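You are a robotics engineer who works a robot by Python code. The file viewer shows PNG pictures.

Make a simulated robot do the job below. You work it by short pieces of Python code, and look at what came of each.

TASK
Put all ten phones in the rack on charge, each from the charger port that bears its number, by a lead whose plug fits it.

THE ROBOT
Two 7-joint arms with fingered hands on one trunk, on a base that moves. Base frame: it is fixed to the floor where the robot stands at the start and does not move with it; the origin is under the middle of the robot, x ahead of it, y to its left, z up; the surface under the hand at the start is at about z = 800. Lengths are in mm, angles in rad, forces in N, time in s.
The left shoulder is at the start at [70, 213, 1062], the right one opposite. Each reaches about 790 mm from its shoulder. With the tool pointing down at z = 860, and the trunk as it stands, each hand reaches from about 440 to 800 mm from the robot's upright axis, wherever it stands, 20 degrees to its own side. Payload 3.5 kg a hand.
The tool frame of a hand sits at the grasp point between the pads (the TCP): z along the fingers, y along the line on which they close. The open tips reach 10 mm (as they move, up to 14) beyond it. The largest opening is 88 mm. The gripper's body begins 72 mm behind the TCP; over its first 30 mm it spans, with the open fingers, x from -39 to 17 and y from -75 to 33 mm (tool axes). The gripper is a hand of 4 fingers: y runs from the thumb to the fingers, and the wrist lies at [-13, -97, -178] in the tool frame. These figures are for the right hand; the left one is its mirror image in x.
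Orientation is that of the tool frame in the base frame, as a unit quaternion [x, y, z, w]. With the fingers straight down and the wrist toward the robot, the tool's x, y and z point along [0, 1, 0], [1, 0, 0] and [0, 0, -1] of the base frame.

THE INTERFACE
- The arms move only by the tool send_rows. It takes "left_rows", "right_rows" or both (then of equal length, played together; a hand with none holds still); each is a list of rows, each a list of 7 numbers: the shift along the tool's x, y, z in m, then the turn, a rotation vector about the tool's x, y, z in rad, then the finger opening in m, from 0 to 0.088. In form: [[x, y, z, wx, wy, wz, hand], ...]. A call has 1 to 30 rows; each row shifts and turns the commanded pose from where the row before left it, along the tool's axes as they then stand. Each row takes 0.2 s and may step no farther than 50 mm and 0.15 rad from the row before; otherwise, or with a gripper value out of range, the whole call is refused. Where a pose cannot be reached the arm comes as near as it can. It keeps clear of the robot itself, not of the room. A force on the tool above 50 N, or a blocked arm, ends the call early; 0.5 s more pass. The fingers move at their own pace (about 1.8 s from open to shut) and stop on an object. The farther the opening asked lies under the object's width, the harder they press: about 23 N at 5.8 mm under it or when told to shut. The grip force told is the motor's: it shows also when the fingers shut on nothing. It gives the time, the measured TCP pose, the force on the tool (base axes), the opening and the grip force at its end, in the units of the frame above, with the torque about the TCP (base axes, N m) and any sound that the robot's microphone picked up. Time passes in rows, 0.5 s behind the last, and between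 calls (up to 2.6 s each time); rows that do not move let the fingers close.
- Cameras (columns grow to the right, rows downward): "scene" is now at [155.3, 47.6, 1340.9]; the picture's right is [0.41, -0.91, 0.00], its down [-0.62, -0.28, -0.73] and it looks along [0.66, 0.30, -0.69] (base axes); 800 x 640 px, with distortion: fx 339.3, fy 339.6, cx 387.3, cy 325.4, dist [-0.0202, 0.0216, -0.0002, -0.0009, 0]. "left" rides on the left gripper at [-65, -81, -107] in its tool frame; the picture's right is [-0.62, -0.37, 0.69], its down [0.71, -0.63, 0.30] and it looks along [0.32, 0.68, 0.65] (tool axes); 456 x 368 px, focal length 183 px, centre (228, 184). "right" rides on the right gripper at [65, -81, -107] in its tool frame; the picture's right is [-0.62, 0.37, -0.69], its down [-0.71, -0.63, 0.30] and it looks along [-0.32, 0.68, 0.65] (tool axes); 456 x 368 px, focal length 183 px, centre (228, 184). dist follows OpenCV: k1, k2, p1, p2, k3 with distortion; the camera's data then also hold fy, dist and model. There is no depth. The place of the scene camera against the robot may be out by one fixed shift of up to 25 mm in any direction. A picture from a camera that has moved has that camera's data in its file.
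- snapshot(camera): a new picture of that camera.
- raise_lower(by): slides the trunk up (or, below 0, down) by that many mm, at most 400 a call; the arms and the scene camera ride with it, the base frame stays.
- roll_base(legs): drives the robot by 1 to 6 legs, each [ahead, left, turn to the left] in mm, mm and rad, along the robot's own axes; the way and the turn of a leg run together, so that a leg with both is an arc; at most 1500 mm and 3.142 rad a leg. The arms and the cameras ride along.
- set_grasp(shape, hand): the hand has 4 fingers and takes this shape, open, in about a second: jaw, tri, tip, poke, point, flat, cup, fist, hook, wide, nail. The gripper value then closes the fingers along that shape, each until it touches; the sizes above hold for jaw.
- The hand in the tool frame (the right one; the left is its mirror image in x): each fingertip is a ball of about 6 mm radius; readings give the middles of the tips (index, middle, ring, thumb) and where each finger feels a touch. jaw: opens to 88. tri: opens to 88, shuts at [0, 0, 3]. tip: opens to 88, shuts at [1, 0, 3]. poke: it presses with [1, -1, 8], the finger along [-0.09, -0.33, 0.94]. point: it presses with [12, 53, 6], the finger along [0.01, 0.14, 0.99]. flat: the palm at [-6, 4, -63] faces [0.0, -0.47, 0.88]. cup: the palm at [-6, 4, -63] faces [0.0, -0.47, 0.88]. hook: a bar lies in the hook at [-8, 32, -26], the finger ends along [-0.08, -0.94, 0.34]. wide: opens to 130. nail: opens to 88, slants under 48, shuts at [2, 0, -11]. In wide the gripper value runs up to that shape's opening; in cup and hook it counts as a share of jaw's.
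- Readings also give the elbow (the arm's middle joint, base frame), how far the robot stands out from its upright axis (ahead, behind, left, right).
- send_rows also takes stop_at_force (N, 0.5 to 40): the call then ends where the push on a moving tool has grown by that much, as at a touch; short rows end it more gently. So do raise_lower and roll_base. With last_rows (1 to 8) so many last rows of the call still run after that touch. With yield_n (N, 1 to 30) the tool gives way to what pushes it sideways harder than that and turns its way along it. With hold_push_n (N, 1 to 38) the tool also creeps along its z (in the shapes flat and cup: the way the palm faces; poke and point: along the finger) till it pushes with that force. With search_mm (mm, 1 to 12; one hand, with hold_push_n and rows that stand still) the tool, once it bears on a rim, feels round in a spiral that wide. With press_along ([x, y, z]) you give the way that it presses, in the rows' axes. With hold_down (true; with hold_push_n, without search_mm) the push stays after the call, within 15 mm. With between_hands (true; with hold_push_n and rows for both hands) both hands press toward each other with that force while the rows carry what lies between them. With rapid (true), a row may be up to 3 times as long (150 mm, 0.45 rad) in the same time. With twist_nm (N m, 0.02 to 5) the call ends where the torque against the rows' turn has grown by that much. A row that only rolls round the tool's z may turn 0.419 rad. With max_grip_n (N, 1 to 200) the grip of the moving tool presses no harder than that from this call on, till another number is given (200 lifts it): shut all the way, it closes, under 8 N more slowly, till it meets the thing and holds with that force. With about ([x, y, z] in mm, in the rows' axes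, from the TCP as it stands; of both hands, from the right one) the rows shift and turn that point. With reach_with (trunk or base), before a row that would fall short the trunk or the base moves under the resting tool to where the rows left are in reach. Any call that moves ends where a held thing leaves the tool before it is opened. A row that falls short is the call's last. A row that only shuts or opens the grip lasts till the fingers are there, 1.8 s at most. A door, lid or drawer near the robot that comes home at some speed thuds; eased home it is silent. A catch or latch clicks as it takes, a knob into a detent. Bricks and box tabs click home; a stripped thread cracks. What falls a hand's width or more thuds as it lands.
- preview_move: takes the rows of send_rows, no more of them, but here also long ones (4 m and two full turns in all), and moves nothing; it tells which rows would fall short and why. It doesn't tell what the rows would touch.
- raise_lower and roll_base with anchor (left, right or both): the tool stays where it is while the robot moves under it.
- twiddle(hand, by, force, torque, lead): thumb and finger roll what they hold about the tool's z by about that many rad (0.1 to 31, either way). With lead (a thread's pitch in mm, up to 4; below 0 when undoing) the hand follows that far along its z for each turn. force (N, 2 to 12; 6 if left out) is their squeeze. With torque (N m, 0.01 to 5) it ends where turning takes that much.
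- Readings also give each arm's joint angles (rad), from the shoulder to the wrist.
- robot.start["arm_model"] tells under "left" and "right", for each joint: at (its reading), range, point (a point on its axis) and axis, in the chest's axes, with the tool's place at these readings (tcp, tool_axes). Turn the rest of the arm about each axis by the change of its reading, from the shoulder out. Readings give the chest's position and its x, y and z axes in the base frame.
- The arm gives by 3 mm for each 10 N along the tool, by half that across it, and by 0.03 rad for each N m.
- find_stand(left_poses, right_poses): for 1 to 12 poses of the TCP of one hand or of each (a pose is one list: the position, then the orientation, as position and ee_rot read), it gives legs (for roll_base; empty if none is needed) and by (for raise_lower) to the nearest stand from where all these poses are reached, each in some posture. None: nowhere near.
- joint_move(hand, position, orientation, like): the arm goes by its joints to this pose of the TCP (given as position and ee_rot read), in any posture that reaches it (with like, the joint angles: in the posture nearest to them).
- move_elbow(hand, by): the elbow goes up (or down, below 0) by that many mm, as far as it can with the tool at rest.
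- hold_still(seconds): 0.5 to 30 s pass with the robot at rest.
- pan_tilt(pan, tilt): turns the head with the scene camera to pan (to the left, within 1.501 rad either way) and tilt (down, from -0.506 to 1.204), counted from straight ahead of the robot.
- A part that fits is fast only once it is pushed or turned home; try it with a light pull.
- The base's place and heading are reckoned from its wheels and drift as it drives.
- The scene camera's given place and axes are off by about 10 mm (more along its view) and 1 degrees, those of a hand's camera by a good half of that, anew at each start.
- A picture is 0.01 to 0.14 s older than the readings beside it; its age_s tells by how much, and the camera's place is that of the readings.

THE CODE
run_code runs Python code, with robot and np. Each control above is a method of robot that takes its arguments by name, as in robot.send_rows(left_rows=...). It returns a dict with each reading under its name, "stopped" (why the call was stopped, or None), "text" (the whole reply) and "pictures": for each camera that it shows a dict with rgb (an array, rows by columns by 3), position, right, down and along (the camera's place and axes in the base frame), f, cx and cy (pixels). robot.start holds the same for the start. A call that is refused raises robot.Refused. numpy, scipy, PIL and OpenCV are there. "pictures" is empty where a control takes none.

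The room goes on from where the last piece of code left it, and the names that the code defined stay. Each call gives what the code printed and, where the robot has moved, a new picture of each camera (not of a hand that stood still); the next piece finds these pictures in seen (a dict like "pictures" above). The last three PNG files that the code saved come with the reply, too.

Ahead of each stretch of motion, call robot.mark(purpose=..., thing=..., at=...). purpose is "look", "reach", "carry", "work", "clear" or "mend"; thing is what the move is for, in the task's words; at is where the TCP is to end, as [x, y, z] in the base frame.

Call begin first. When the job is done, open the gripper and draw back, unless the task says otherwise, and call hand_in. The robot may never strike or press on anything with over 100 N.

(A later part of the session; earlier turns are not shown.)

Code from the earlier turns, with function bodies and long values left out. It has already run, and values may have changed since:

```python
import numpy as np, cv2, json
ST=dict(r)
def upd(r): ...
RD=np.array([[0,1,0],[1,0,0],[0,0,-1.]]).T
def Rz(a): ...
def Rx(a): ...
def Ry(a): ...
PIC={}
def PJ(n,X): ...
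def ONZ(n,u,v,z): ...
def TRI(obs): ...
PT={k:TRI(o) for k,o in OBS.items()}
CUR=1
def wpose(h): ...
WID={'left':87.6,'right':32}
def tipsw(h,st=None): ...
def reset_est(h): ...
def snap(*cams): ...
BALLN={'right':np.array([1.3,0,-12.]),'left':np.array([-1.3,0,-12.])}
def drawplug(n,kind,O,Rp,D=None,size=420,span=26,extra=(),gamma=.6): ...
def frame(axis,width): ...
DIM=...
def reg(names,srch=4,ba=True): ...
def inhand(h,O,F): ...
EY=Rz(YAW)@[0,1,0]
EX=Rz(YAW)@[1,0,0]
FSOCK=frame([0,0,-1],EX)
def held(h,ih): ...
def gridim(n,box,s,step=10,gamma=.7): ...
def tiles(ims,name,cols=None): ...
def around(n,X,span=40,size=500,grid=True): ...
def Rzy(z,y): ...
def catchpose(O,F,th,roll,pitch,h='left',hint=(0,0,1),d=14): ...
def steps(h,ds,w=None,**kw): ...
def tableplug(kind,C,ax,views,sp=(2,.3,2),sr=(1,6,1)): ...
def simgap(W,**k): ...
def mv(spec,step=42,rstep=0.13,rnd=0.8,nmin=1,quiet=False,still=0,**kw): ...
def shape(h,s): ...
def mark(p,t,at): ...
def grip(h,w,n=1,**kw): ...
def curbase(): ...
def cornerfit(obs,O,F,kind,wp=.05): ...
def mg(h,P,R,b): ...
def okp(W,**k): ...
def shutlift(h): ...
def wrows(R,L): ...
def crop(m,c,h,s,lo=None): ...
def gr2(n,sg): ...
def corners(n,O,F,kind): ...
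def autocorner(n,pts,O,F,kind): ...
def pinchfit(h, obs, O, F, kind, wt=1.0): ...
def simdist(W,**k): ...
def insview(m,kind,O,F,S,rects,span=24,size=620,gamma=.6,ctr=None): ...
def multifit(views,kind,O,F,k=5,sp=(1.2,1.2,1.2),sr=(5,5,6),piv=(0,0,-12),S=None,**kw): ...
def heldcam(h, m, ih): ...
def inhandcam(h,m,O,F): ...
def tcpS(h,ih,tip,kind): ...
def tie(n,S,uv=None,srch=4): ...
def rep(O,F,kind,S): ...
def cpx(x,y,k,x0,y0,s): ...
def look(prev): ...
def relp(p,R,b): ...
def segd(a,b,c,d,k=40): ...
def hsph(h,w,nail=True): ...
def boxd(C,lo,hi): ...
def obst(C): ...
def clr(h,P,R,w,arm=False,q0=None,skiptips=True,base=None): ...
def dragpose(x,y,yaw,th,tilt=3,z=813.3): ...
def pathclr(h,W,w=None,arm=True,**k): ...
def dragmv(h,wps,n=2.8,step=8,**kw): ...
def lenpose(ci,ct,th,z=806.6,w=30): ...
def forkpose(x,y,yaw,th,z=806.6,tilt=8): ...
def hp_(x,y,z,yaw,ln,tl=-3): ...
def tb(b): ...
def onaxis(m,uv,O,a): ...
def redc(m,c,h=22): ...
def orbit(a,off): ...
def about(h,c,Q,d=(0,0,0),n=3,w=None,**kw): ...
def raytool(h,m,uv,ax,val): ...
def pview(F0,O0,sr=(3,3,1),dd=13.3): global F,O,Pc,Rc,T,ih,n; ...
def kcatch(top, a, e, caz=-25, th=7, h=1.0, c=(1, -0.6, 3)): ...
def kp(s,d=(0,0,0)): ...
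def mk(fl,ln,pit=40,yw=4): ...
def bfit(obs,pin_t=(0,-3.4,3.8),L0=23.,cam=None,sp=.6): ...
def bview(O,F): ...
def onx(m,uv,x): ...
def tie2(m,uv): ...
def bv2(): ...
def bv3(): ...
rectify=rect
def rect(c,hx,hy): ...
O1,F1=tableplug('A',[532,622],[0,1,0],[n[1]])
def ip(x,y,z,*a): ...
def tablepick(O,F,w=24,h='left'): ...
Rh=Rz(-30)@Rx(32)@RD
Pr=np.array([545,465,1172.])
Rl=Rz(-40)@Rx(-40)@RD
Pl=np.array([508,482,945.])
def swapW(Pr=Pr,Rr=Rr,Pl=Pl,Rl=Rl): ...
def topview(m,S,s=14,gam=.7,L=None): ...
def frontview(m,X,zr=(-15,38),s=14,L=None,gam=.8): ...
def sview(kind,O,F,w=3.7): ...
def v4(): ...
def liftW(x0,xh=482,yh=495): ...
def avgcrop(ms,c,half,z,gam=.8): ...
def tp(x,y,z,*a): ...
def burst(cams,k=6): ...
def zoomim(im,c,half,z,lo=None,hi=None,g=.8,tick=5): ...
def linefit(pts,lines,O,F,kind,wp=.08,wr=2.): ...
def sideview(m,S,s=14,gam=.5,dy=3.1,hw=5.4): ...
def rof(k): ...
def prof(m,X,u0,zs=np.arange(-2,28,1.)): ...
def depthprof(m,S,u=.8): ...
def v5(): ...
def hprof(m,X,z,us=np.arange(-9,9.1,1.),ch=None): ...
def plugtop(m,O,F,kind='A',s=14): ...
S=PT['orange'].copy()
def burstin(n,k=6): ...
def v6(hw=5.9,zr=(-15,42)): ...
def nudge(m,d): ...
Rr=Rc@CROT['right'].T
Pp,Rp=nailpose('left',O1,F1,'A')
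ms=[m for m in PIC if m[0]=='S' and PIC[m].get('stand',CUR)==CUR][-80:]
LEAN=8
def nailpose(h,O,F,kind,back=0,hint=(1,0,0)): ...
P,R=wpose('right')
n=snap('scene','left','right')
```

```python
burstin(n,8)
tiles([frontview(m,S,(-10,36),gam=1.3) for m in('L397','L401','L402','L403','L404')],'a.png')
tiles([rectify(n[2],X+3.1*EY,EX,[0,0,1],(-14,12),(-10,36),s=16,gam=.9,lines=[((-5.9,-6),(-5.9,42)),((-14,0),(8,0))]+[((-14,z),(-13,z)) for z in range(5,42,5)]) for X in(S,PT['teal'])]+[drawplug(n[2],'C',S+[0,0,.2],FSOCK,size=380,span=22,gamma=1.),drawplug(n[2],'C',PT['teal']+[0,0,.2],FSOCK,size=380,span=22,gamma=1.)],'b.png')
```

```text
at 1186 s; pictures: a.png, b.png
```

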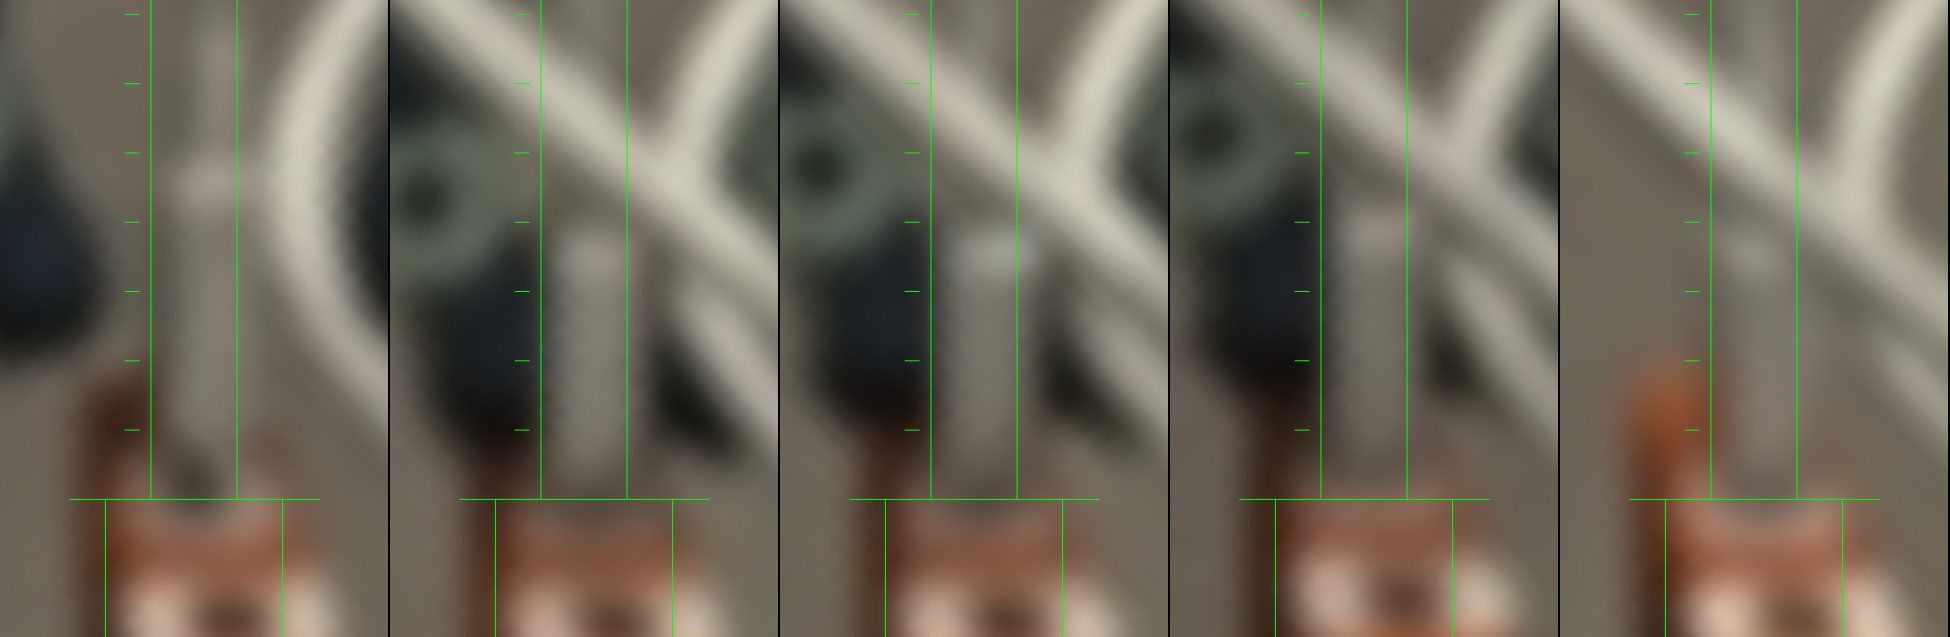

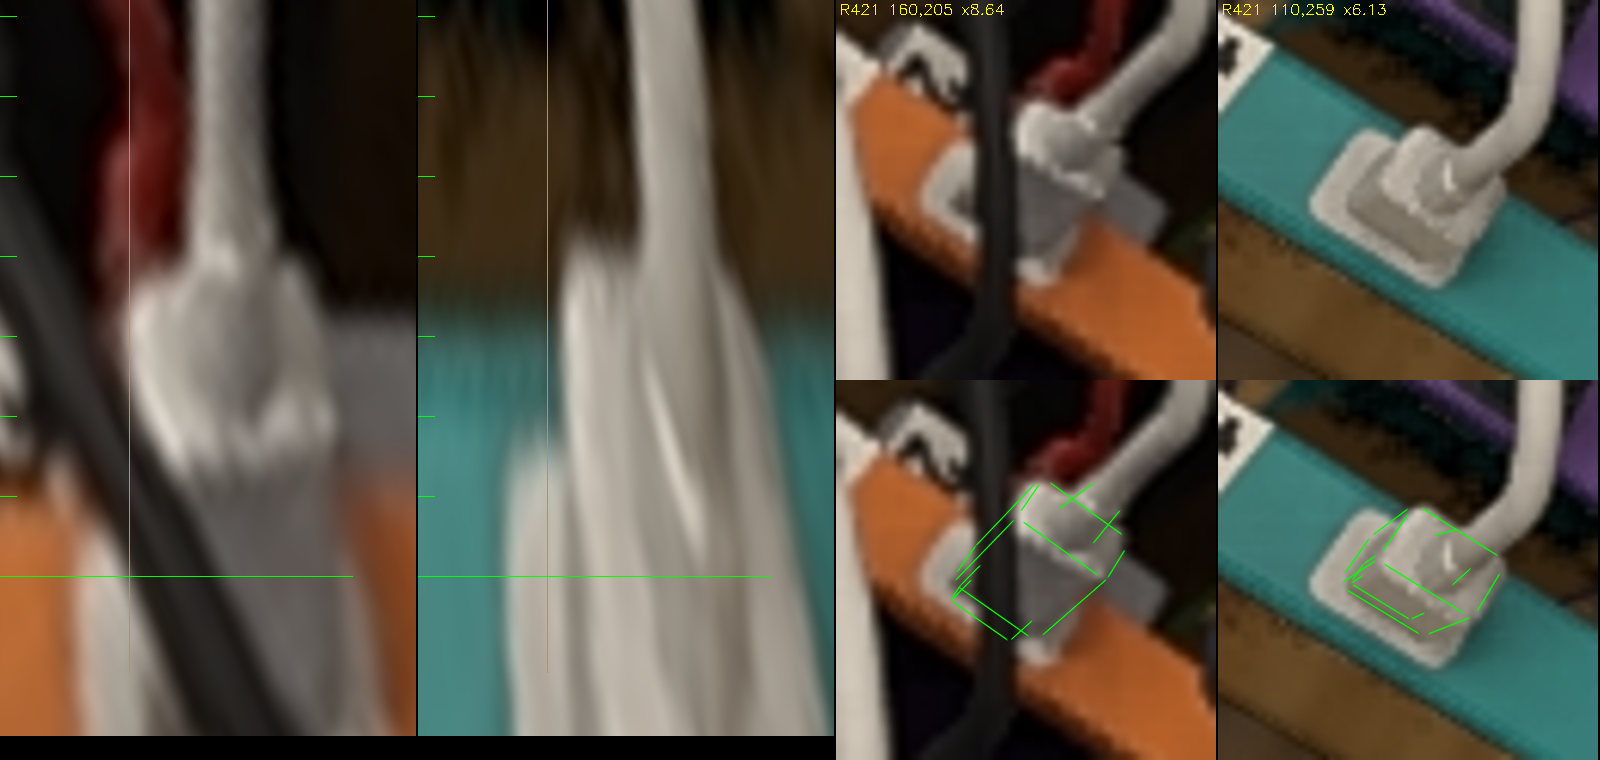

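```python
P,R=wpose('right');Pp,Rp=nailpose('left',O1,F1,'A');b=curbase()
W={'right':[(P+[8,-8,50],R,20,22),(np.array([690,380,1095.]),Rz(75)@RD,22),(np.array([650,305,1085.]),Rz(52)@RD,24),(np.array([615,270,1060.]),Rz(38)@RD,24)],
   'left':[(np.array([492,545,975.]),Rz(-4)@Ry(-22)@Rx(-6)@RD,40),(np.array([478,600,920.]),Rp,55),(Pp+[-40,6,75],Rp,70)]}
simgap(W,step=30);pathclr('left',W,step=30);pathclr('right',W,step=30)
if okp(W,step=30):
    mark('reach','white lead for phone 7',Pp)
    r=mv(W,step=30);shape('left','nail')
    mv({'left':[(Pp+[-22,6,48],Rp,40,14),(Pp+[-4,3,26],Rp,28,9)]},step=14,still=2)
    n=snap('scene','left','right');reg(n)
    O1,F1=tableplug('A',O1-9.9*F1[:,2],F1[:,2],[n[1]]);print(tipsw('left')[[0,3]])
    tiles([drawplug(n[1],'A',O1,F1,size=350,span=36),plugtop(n[1],O1,F1),plugtop(n[0],O1,F1)],'a.png')
```

```text
gaps [144, 164, 186, 205, 221, 241, 263, 285, 301, 308, 313, 317]
['99', '99', '99', '99', '99', '90', '78', '66', '53', '38', '24', '20pho']
['62', '80', '95', '99', '99', '99', '99', '99', '99', '99', '99', '99']
right [ 615.2  269.  1059.4] F [-0.6, 0.2, 0.1] w 22.4 g 0.0 t 1189.2  []
   err [ 0.4 -1.4 -0.8] [-0.   0.3  0.1] q [2.5, 0.9, 0.4, 2.2, 0.5, 0.2, -0.9]
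left [493.9 629.5 874.4] F [-0.8, 0.0, -0.6] w 69.3 g 0.1 t 1189.2  []
   err [ 1.3  0.5 -0.1] [0.2 0.1 0.2] q [1.8, 0.4, 0.4, 1.9, -0.0, 0.5, -0.7]
left [529.1 626.  824.5] F [0.3, -0.1, -0.7] w 27.1 g 0.0 t 1193.0  ['left_mean force: [0.08, -0.21, -0.06]']
   err [-0.2 -0.7 -2.1] [-0.3 -0.1  0.1] q [1.6, 0.3, 0.4, 1.6, -0.1, 0.4, -0.7]
snap ['S351', 'L405', 'R422']
{'S351': (14, array([-0. ,  0. ,  0.1,  0. , -0.5,  0.2])), 'L405': (4, array([ 0.1, -0.8, -0.6,  0.7,  0.3, -0.4])), 'R422': (10, array([ 0.1,  0.4, -0.1,  0.1, -0.2, -0.9]))}
fit A score 58.7 shift [-0.64  0.02  0.7 ] turn [ 0.2   0.68 -0.15]
A centre [532.59 624.34 803.88] axis [0.01 1.   0.  ]
[[548.37 625.43 835.15]
 [509.16 626.91 836.21]]
at 1193 s; pictures: scene, right, left, a.png
```

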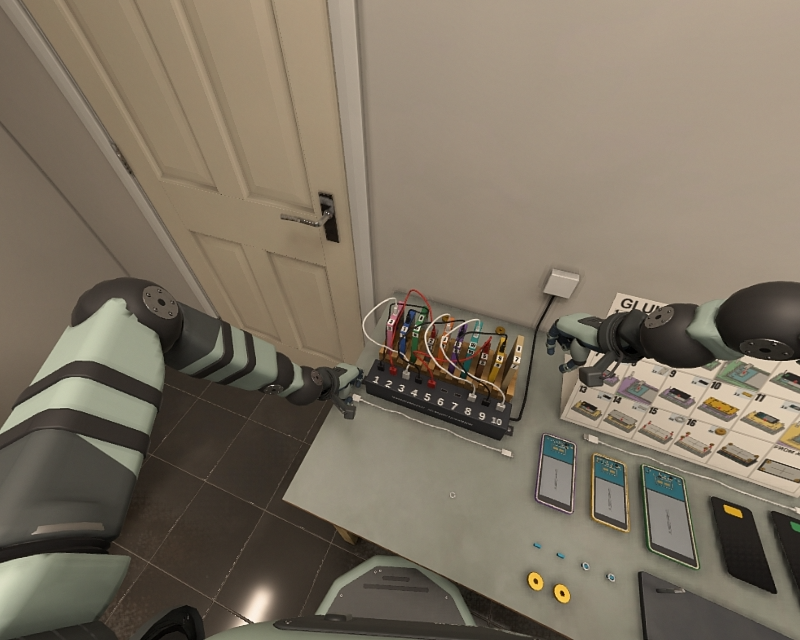

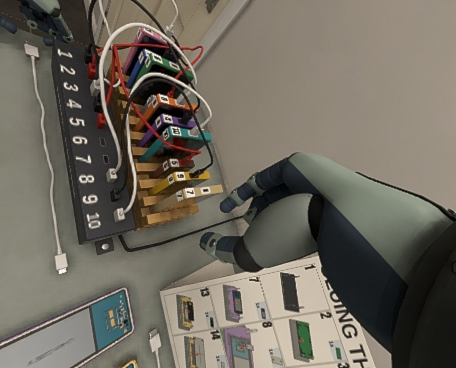

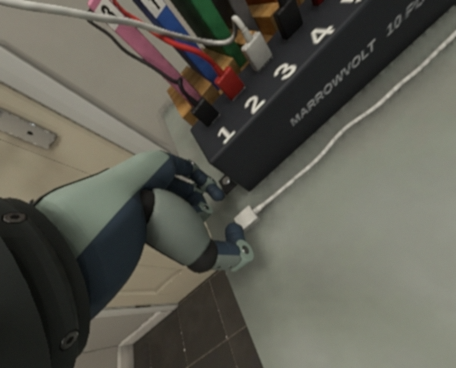

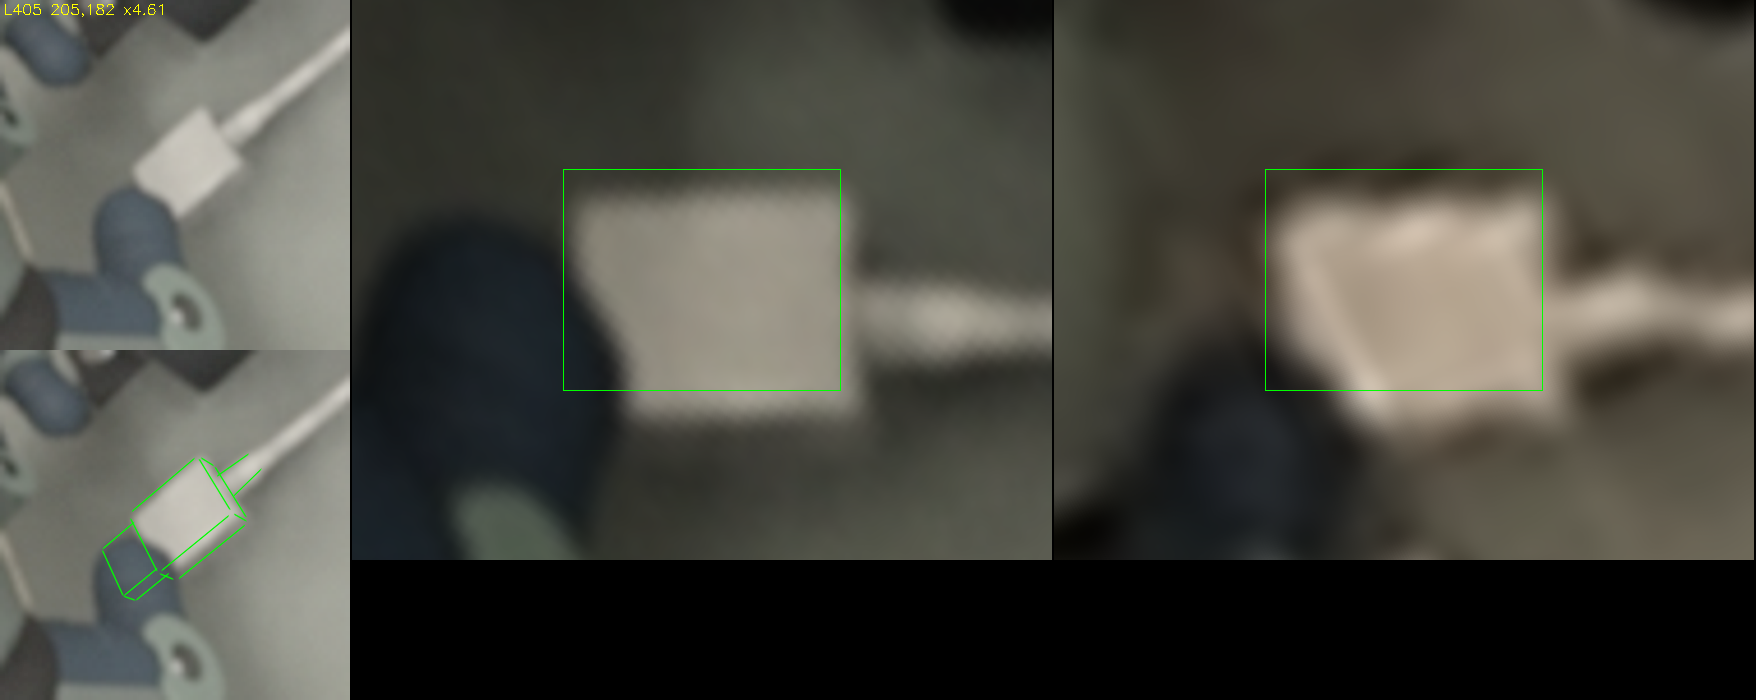

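```python
O1=O1+[-1.8,-1.0,0];burstin([n[2]],8)
Ob,Fb=tableplug('C',np.array([539,273,803.]),[0,-1,0],[n[2],n[0]])
D=DIM['C'];print(DIM)
tiles([rectify(n[2],np.r_[Ob[:2],804.6],[1,0,0],[0,1,0],(-15,15),(-15,28),s=16,gam=1.,lines=[((-4.15,0),(-4.15,-6.5)),((4.15,0),(4.15,-6.5)),((-4.15,-6.5),(4.15,-6.5))]),topview(n[2],PT['beige'],11,gam=.9),topview(n[2],PT['green'],11,gam=.9),drawplug(n[2],'C',Ob,Fb,size=380,span=22,gamma=1.)],'a.png')
```

```text
fit C score 105.8 shift [ 0.42 -0.06 -0.11] turn [-0.09 -1.84  0.05]
C centre [538.59 273.11 803.46] axis [ 0.03 -1.   -0.  ]
{'A': {'L': 19.8, 'W': 15.8, 'T': 7.2, 'l': 9.2, 'w': 12, 't': 4.5}, 'C': {'L': 19.6, 'W': 11.8, 'T': 6.2, 'l': 6.5, 'w': 8.3, 't': 2.5}, 'M': {'L': 19, 'W': 10.8, 'T': 6.2, 'l': 5.6, 'w': 6.8, 't': 1.9}, 'P': {'L': 19.6, 'W': 8.2, 'T': 8.2, 'l': 9.3, 'w': 3.5, 't': 3.5}}
at 1193 s; pictures: a.png
```

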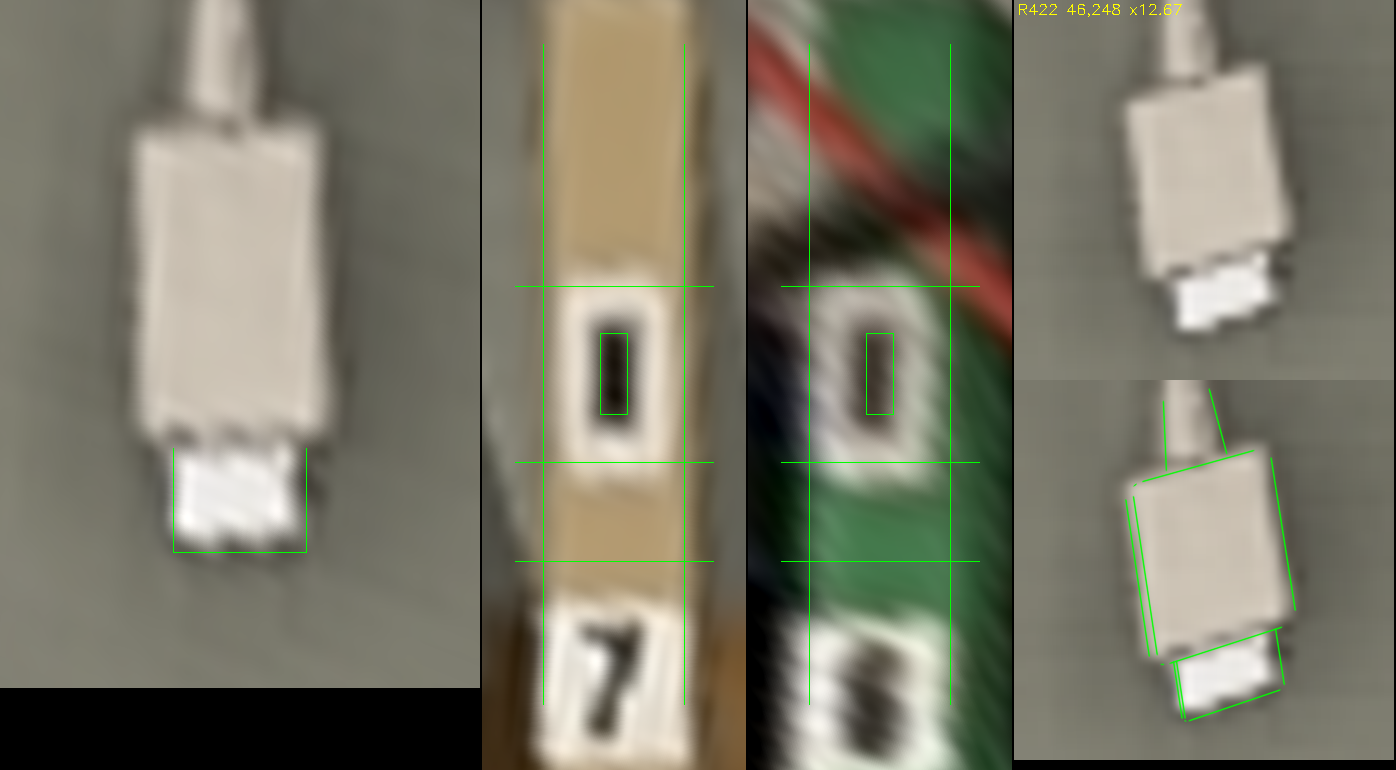

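```python
ok=tablepick(O1,F1)
F=frame([0,0,-1],Rz(-30)@[1,0,0]);O=np.array([451,449,865.]);Q8=Ry(-LEAN)
Pk,Rk=catchpose(O,F,15,0,0,'right',Rz(60)@[1,0,0],13);Pq=Pk+Rk@[-44,0,-30]
WL=[(np.array([508,612,885.]),Rz(-5)@Rx(10)@RD@Q8,0),(np.array([472,535,1015.]),Rz(-22)@Rx(24)@RD@Q8,0),(np.array([480,497,1100.]),Rh@Q8,0,30),(np.array([482,495,1165.]),Rh@Q8,0,9),(np.array([482,495,1205.]),Rh@Q8,0,16)]
W={'left':WL,'right':[(np.array([550,325,1005.]),Rz(44)@Rx(8)@RD,24)]}
print(ok,ST['left_width']);b=curbase();pathclr('left',W,step=36)
if ok and ST['left_width']>9 and okp(W,step=36):
    mark('carry','white lead for phone 7',W['left'][-1][0]);mv(W,step=36)
    mark('reach','phone plug for phone 7',Pk)
    mv({'right':[(np.array([505,385,935.]),Rz(56)@Rx(8)@RD@Ry(8),24),(Pq,Rk,24,22)]},step=24,still=4)
    n=snap('scene','left','right');reg(n)
    n=snap('scene','right');reg(n);B_={'scene':PIC[n[0]]['p']['rgb'].astype(float),'right':PIC[n[1]]['p']['rgb'].astype(float)}
    tiles([zoomim(B_['scene'],PJ(n[0],O+[0,0,12]),14,26,hi=230,g=1.3),zoomim(B_['right'],PJ(n[1],O+[0,0,12]),22,18,hi=230,g=1.3)],'a.png')
```

```text
left [530.1 622.  794.9] F [-1.0, -0.2, 3.3] w 24.5 g 0.0 t 1195.4  ['left_mean force: [-0.36, 0.06, 1.02]', 'left_touch: [-, -, -, [1.9, -14.0, -4.8]]']
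[[548.6, 621.4, 806.3], [512.8, 623.9, 807.2]]
left [532.8 622.8 793.1] F [1.0, 0.8, 4.3] w 13.5 g 5.2 t 1197.1  ['left_mean force: [-0.23, 0.17, 2.24]', 'left_touch: [[-1.7, 9.1, -6.7], -, -, [-1.6, -8.6, -10.2]]']
left [531.5 621.9 816.5] F [-0.9, 0.4, 0.5] w 12.6 g 4.4 t 1198.2  ['left_touch: [[-2.0, 6.7, -10.3], -, -, [-1.7, -9.2, -12.4]]']
   moved [-1.31 -0.89 23.4 ]
[[-2.3, 10.8, -11.1], [6.5, -2.4, -47.0], [21.7, -5.1, -53.4], [-2.4, -13.5, -12.2]]
True 12.6
['-3pho', '15pho', '45', '75', '99', '99', '99', '99', '99', '99', '99', '99', '99', '99', '99', '99', '99', '99', '99', '99', '99']
left [ 481.5  494.7 1204.7] F [0.3, -0.5, -0.6] w 12.5 g 4.8 t 1203.6  ['left_touch: [[-2.6, 6.8, -10.0], -, -, [-1.8, -8.7, -10.7]]']
   err [-0.6 -0.4 -0.3] [ 0.1  0.1 -0.1] q [2.8, 0.2, 1.0, 2.2, 0.7, -0.0, -0.5]
right [ 550.5  325.1 1004.5] F [-0.1, 0.5, 0.5] w 22.4 g 0.1 t 1203.6  []
   err [ 1.1  0.3 -1.1] [-0.  -0.  -0.1] q [2.3, 0.9, 0.4, 2.3, 0.3, 0.3, -0.9]
right [495.4 423.3 898.5] F [0.7, -0.1, -0.4] w 22.4 g 0.1 t 1207.0  ['right_mean force: [-0.26, 0.03, 0.11]']
   err [ 0.  -0.1  0.2] [-0.2  0.1  0. ] q [1.7, 0.6, 0.6, 2.0, -0.0, 0.3, -1.1]
snap ['S352', 'L406', 'R423']
{'S352': (3, array([-0.1, -0. , -0. ,  0.2, -0.4,  0.3])), 'L406': (4, array([-0.1,  0.5, -0. , -0.8, -0.1,  0.6])), 'R423': (5, array([ 0.2,  0.5, -0.3, -0.6,  0.3,  0.1]))}
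snap ['S353', 'R424']
{'S353': (3, array([-0.1, -0. , -0. ,  0.2, -0.4,  0.3])), 'R424': (5, array([ 0.2,  0.5, -0.3, -0.6,  0.3,  0.1]))}
at 1207 s; pictures: scene, right, left, a.png
```

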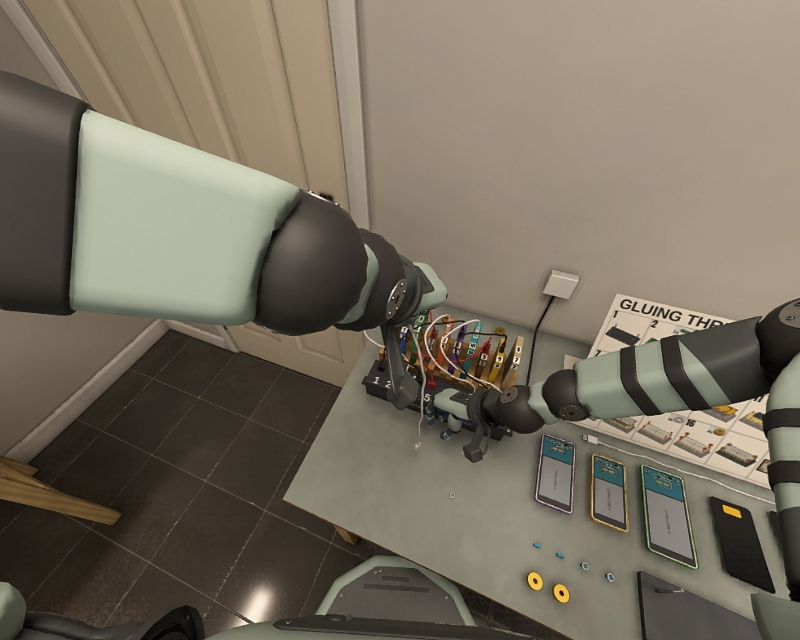

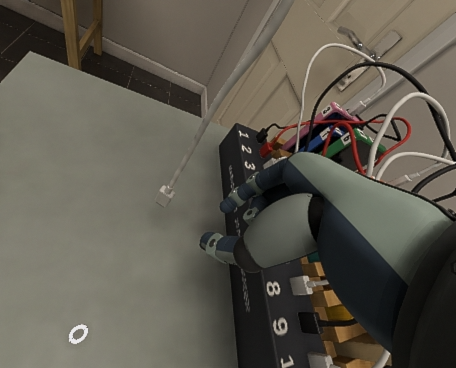

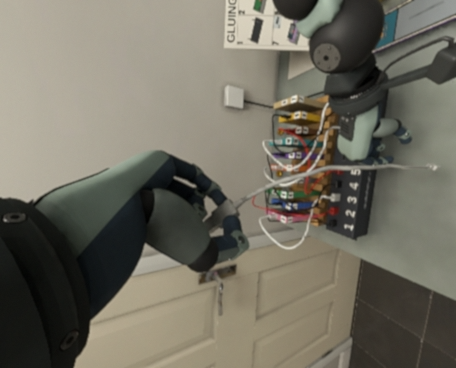

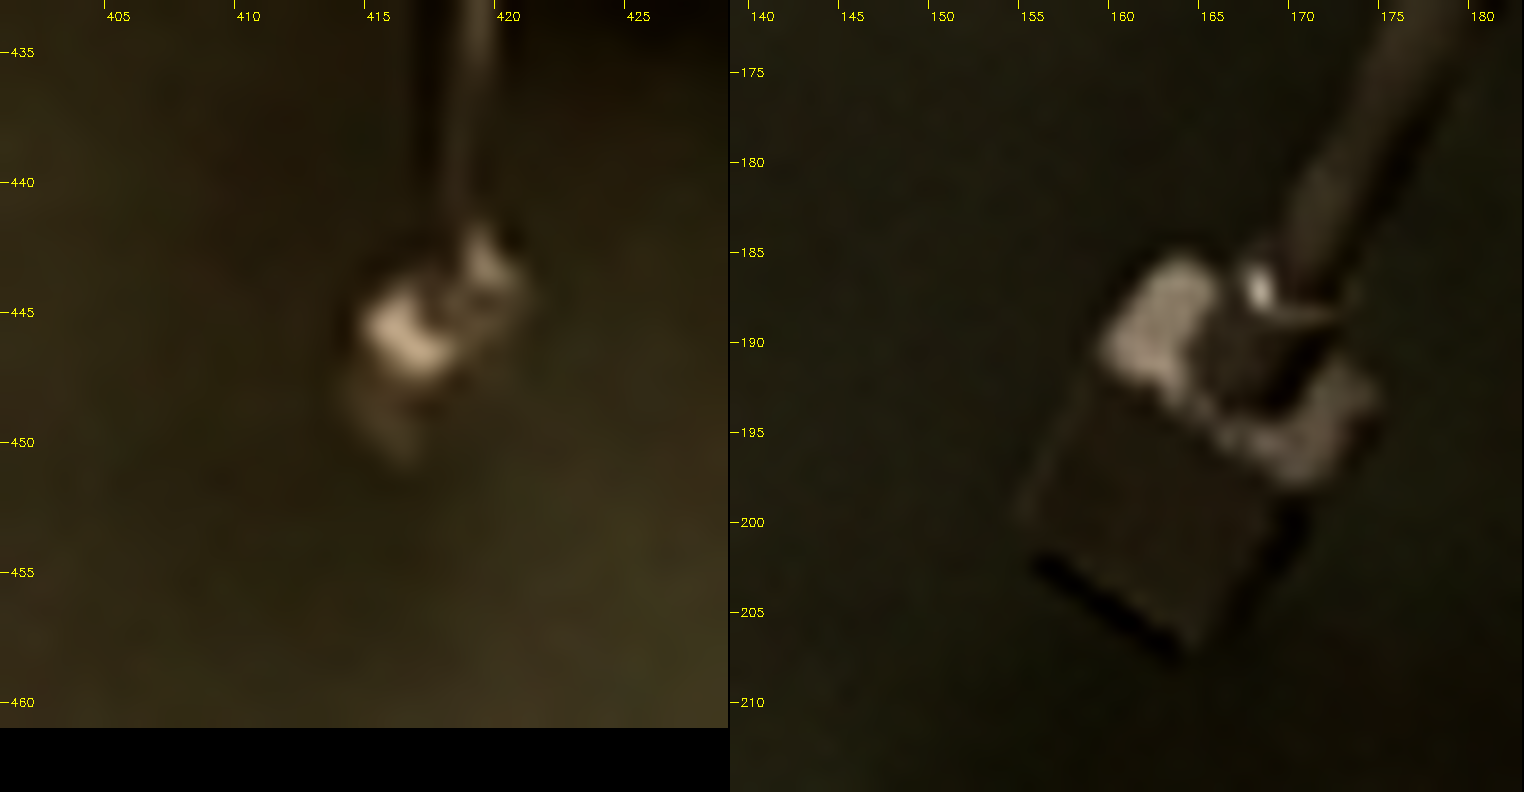

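```python
Cc=TRI({n[0]:(418.1,444.9),n[1]:(167.2,191.8)});print(Cc,[PJ(m,Cc).round(1) for m in n])
F0=frame([0,0,-1],Rz(-30)@[1,0,0]);O0=Cc+F0[:,2]*19.6
obs=autocorner(n[1],[((159.6,190.5),1),((164,185.4),1),((174.9,193.2),1),((170.4,197.9),1),((155.2,200.2),0),((164.8,207.2),0)],O0,F0,'C')+autocorner(n[0],[((415,445.6),1),((417,447.8),1),((421.2,444.3),1),((419.3,442.1),1)],O0,F0,'C')
O,F=cornerfit(obs,O0,F0,'C',wp=.1);az=np.degrees(np.arctan2(F[1,1],F[0,1]))%180;print(O,F.T,'normal yaw',az)
im=[drawplug(m,'C',O,F,size=300,span=22,gamma=1.2) for m in n]
if abs(F[2,2])>.99 and 45<az<78:
    Pk,Rk=catchpose(O,F,17,0,0,'right',Rz(az)@[1,0,0],12.5)
    mv({'right':[(Pk+Rk@[-18,0,-5],Rk,22),(Pk+Rk@[-1.5,0,-.4],Rk,18,7)]},step=16,still=3)
    n=snap('scene','right');reg(n)
    ih=inhand('right',O,F);print('pinch pt by old fit',ih[0]-12.5*ih[1][:,2],ST['right_fingertips'],corners(n[1],O,F,'C'))
    im+=[drawplug(m,'C',O,F,size=300,span=22,gamma=1.) for m in n]+[crop(n[1],(214,220),20,15)]
tiles(im,'a.png')
```

```text
[453.72 445.95 886.61] [array([418.1, 444.9]), array([167.3, 191.8])]
[(-1, 1, 1), (-1, -1, 1), (1, -1, 1), (1, 1, 1), (-1, 1, 0), (1, 1, 0)]
[(-1, -1, 1), (-1, 1, 1), (1, 1, 1), (1, -1, 1)]
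rms 0.33
[454.34 446.62 866.66] [[ 0.86 -0.51  0.01]
 [-0.51 -0.86 -0.04]
 [ 0.03  0.03 -1.  ]] normal yaw 59.53818643738241
right [456.4 444.1 881.5] F [-1.0, -0.1, -0.1] w 18.1 g 0.1 t 1208.9  ['right_mean force: [-0.07, 0.01, -0.09]']
   err [ 0.8 -2.1 -1.1] [-0.2 -0.3 -0. ] q [1.6, 0.5, 0.6, 2.0, -0.1, 0.5, -1.1]
snap ['S354', 'R425']
{'S354': (5, array([-0.1, -0. , -0. ,  0.1, -0.5,  0.2])), 'R425': (3, array([ 0.4,  0.5, -0.3, -0.7,  0.6,  0.1]))}
in hand right [-0.99  0.46 15.1 ] axis [-0.29 -0.    0.96] width [-0.96  0.   -0.29]
pinch pt by old fit [2.65 0.49 3.14] [[0.1, 15.3, 2.6], [-8.1, -3.2, -40.0], [-20.7, -6.9, -46.3], [-0.1, -16.1, 2.7]] {(1, 1, 1): [225.6, 222.1], (1, 1, 0): [214.6, 230.4], (1, -1, 1): [228.5, 216.0], (1, -1, 0): [217.5, 224.6], (-1, 1, 1): [213.1, 213.3], (-1, 1, 0): [203.2, 222.4], (-1, -1, 1): [216.4, 207.4], (-1, -1, 0): [206.5, 216.8]}
at 1209 s; pictures: scene, right, a.png
```

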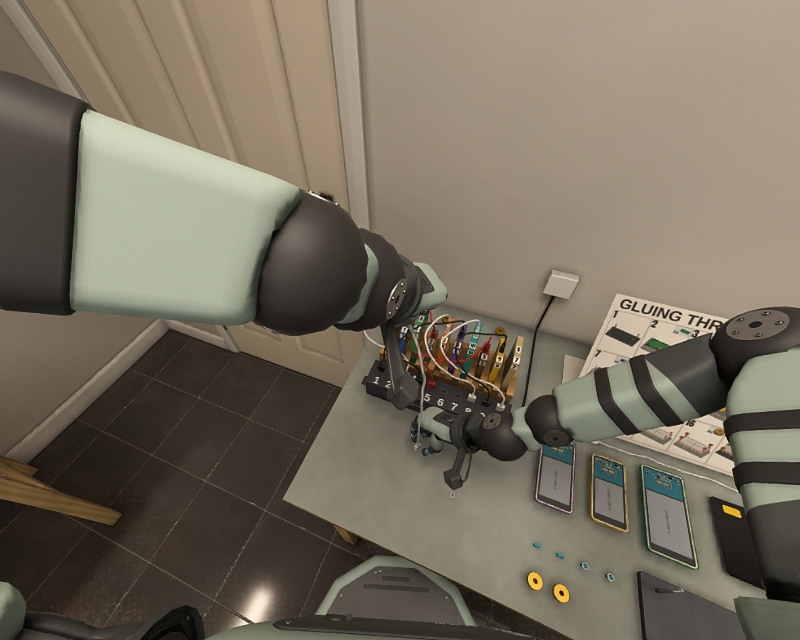

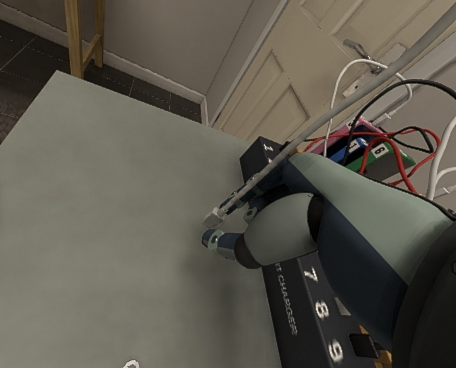

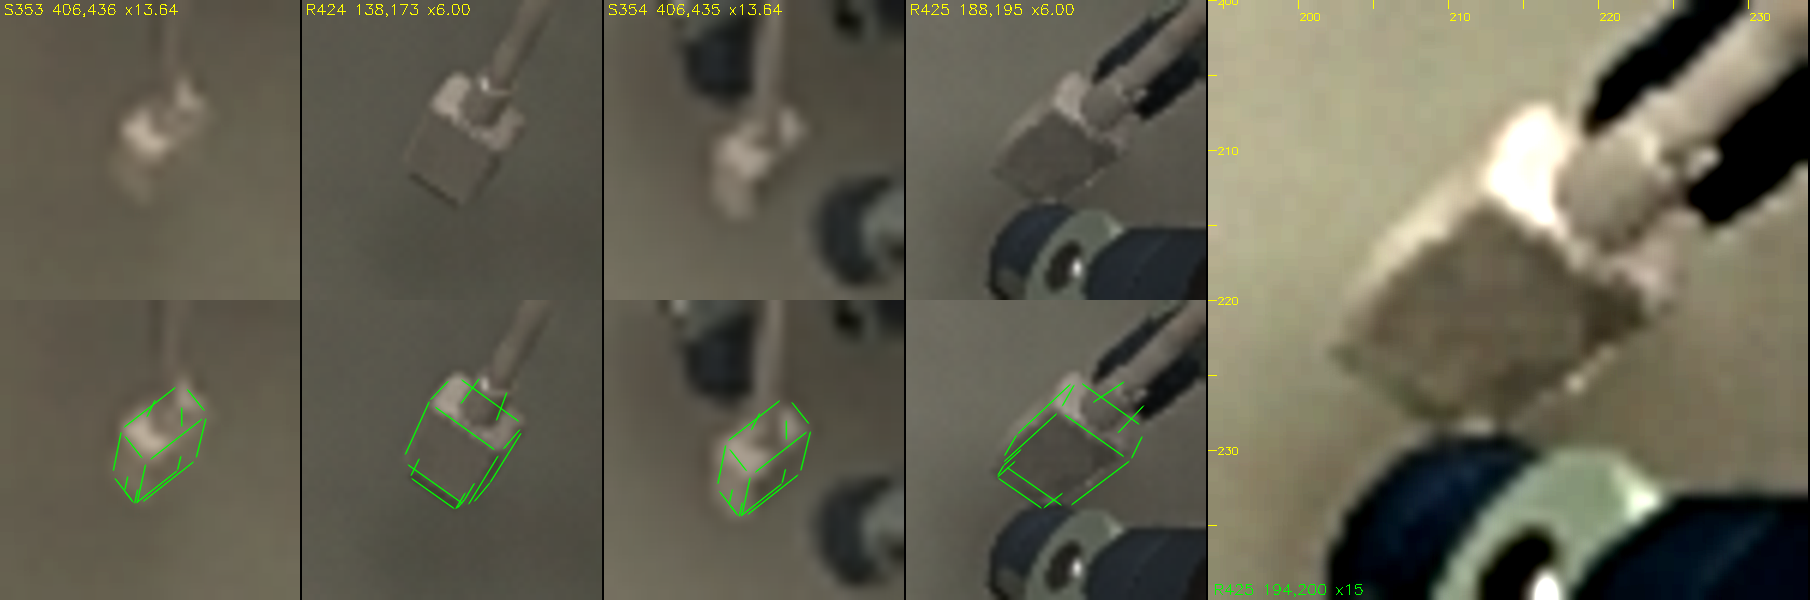

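```python
r=upd(robot.send_rows(right_rows=[[.0015,.0009,0,0,0,0,.015],[.0015,.0009,0,0,0,0,.014],[0,0,0,0,0,0,.014],[0,0,0,0,0,0,.014]]));WID['right']=14;reset_est('right')
n=snap('scene','right');reg(n);burstin(n,4)
print(ST['right_fingertips'],corners(n[1],O,F,'C'),corners(n[0],O,F,'C'));ih=inhand('right',O,F);print(ih[0]-12.5*ih[1][:,2])
tiles([gridim(n[1],(192,200,240,250),16,5,gamma=.8),gridim(n[0],(405,430,432,458),28,5,gamma=1.)],'a.png')
```

```text
snap ['S355', 'R426']
{'S355': (5, array([-0.1, -0. , -0. ,  0.2, -0.5,  0.2])), 'R426': (3, array([ 0.1,  0.6, -0.3, -0.6,  0.3,  0.3]))}
[[1.1, 13.0, 3.2], [-7.1, -3.1, -39.4], [-20.7, -6.9, -46.3], [-0.5, -14.1, 2.9]] {(1, 1, 1): [226.7, 227.1], (1, 1, 0): [215.6, 234.9], (1, -1, 1): [229.6, 220.8], (1, -1, 0): [218.6, 228.9], (-1, 1, 1): [214.2, 218.3], (-1, 1, 0): [204.2, 227.0], (-1, -1, 1): [217.5, 212.2], (-1, -1, 0): [207.4, 221.2]} {(1, 1, 1): [421.5, 444.4], (1, 1, 0): [420.7, 447.6], (1, -1, 1): [419.4, 441.8], (1, -1, 0): [418.7, 445.1], (-1, 1, 1): [416.8, 448.1], (-1, 1, 0): [416.1, 451.3], (-1, -1, 1): [414.7, 445.5], (-1, -1, 0): [414.1, 448.7]}
in hand right [-3.73 -2.08 15.45] axis [-0.29 -0.    0.96] width [-0.96  0.   -0.29]
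[-0.11 -2.05  3.48]
at 1210 s; pictures: scene, right, a.png
```

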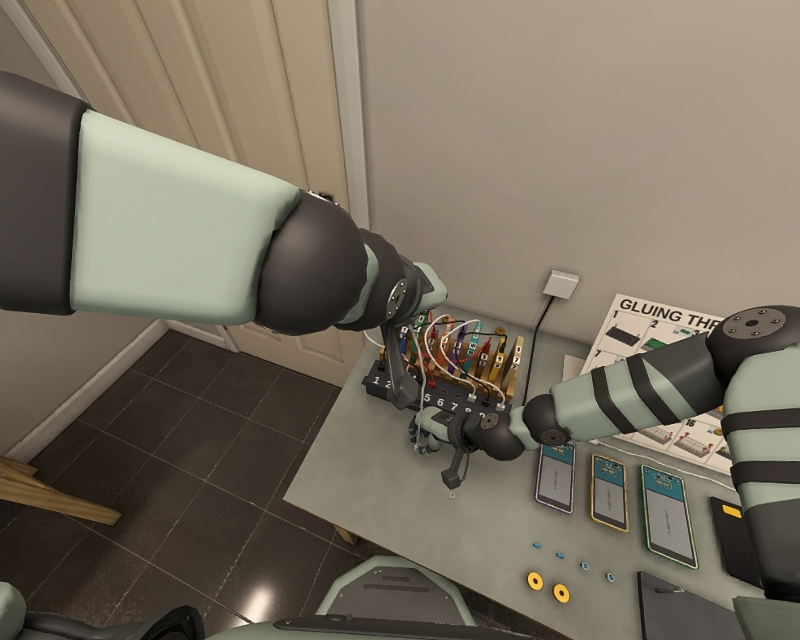

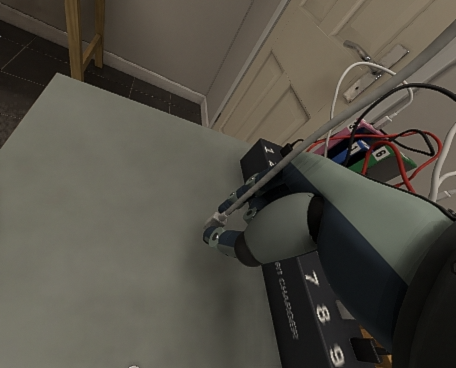

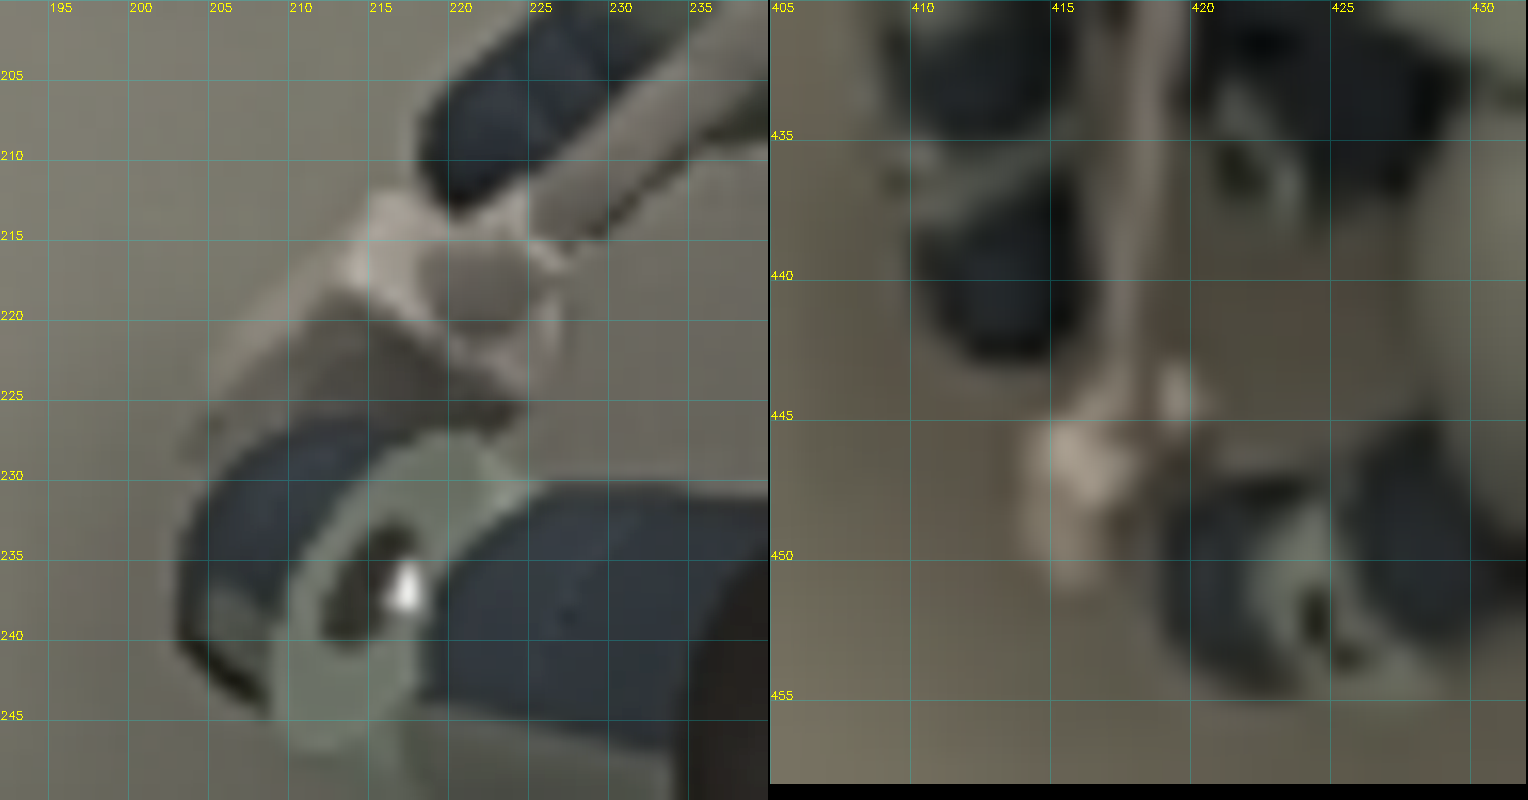

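```python
r=upd(robot.send_rows(right_rows=[[.0008,0,0,0,0,0,.014],[0,0,0,0,0,0,0]],max_grip_n=7));WID['right']=0;reset_est('right')
r=grip('right',0,1);t_=np.array(ST['right_fingertips'])
n=snap('scene','right');reg(n);burstin(n,4)
ihB0=(np.array([-3.4,t_[[0,3],1].mean(),15.2]),frame([-.29,0,.96],[-.96,0,-.29]));b=curbase()
O,F=held('right',ihB0);print(corners(n[1],O,F,'C'))
tiles([gridim(n[1],(192,200,240,250),14,5,gamma=.8),gridim(n[0],(405,430,432,458),25,5,gamma=1.),drawplug(n[1],'C',O,F,size=350,span=22,gamma=1.)],'a.png')
```

```text
right [454.6 445.8 883.1] F [-0.4, 0.1, -0.1] w 4.8 g 6.8 t 1212.1  ['right_mean force: [-0.06, -0.15, 0.0]', 'right_touch: [[1.3, 4.3, 3.2], -, -, [-0.3, -2.9, 1.2]]']
   tips [[0.8, 7.4, 2.8], [-6.9, -3.3, -48.3], [-21.2, -5.4, -52.8], [-0.3, -7.0, 2.6]]
snap ['S356', 'R427']
{'S356': (5, array([-0.1, -0. , -0. ,  0.1, -0.4,  0.2])), 'R427': (3, array([-0.1,  0.1,  0.2, -0. , -0.1,  0.3]))}
{(1, 1, 1): [228.2, 225.4], (1, 1, 0): [217.0, 233.2], (1, -1, 1): [231.1, 219.2], (1, -1, 0): [219.9, 227.4], (-1, 1, 1): [215.8, 216.6], (-1, 1, 0): [205.6, 225.3], (-1, -1, 1): [219.0, 210.6], (-1, -1, 0): [208.9, 219.7]}
at 1212 s; pictures: scene, right, a.png
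```

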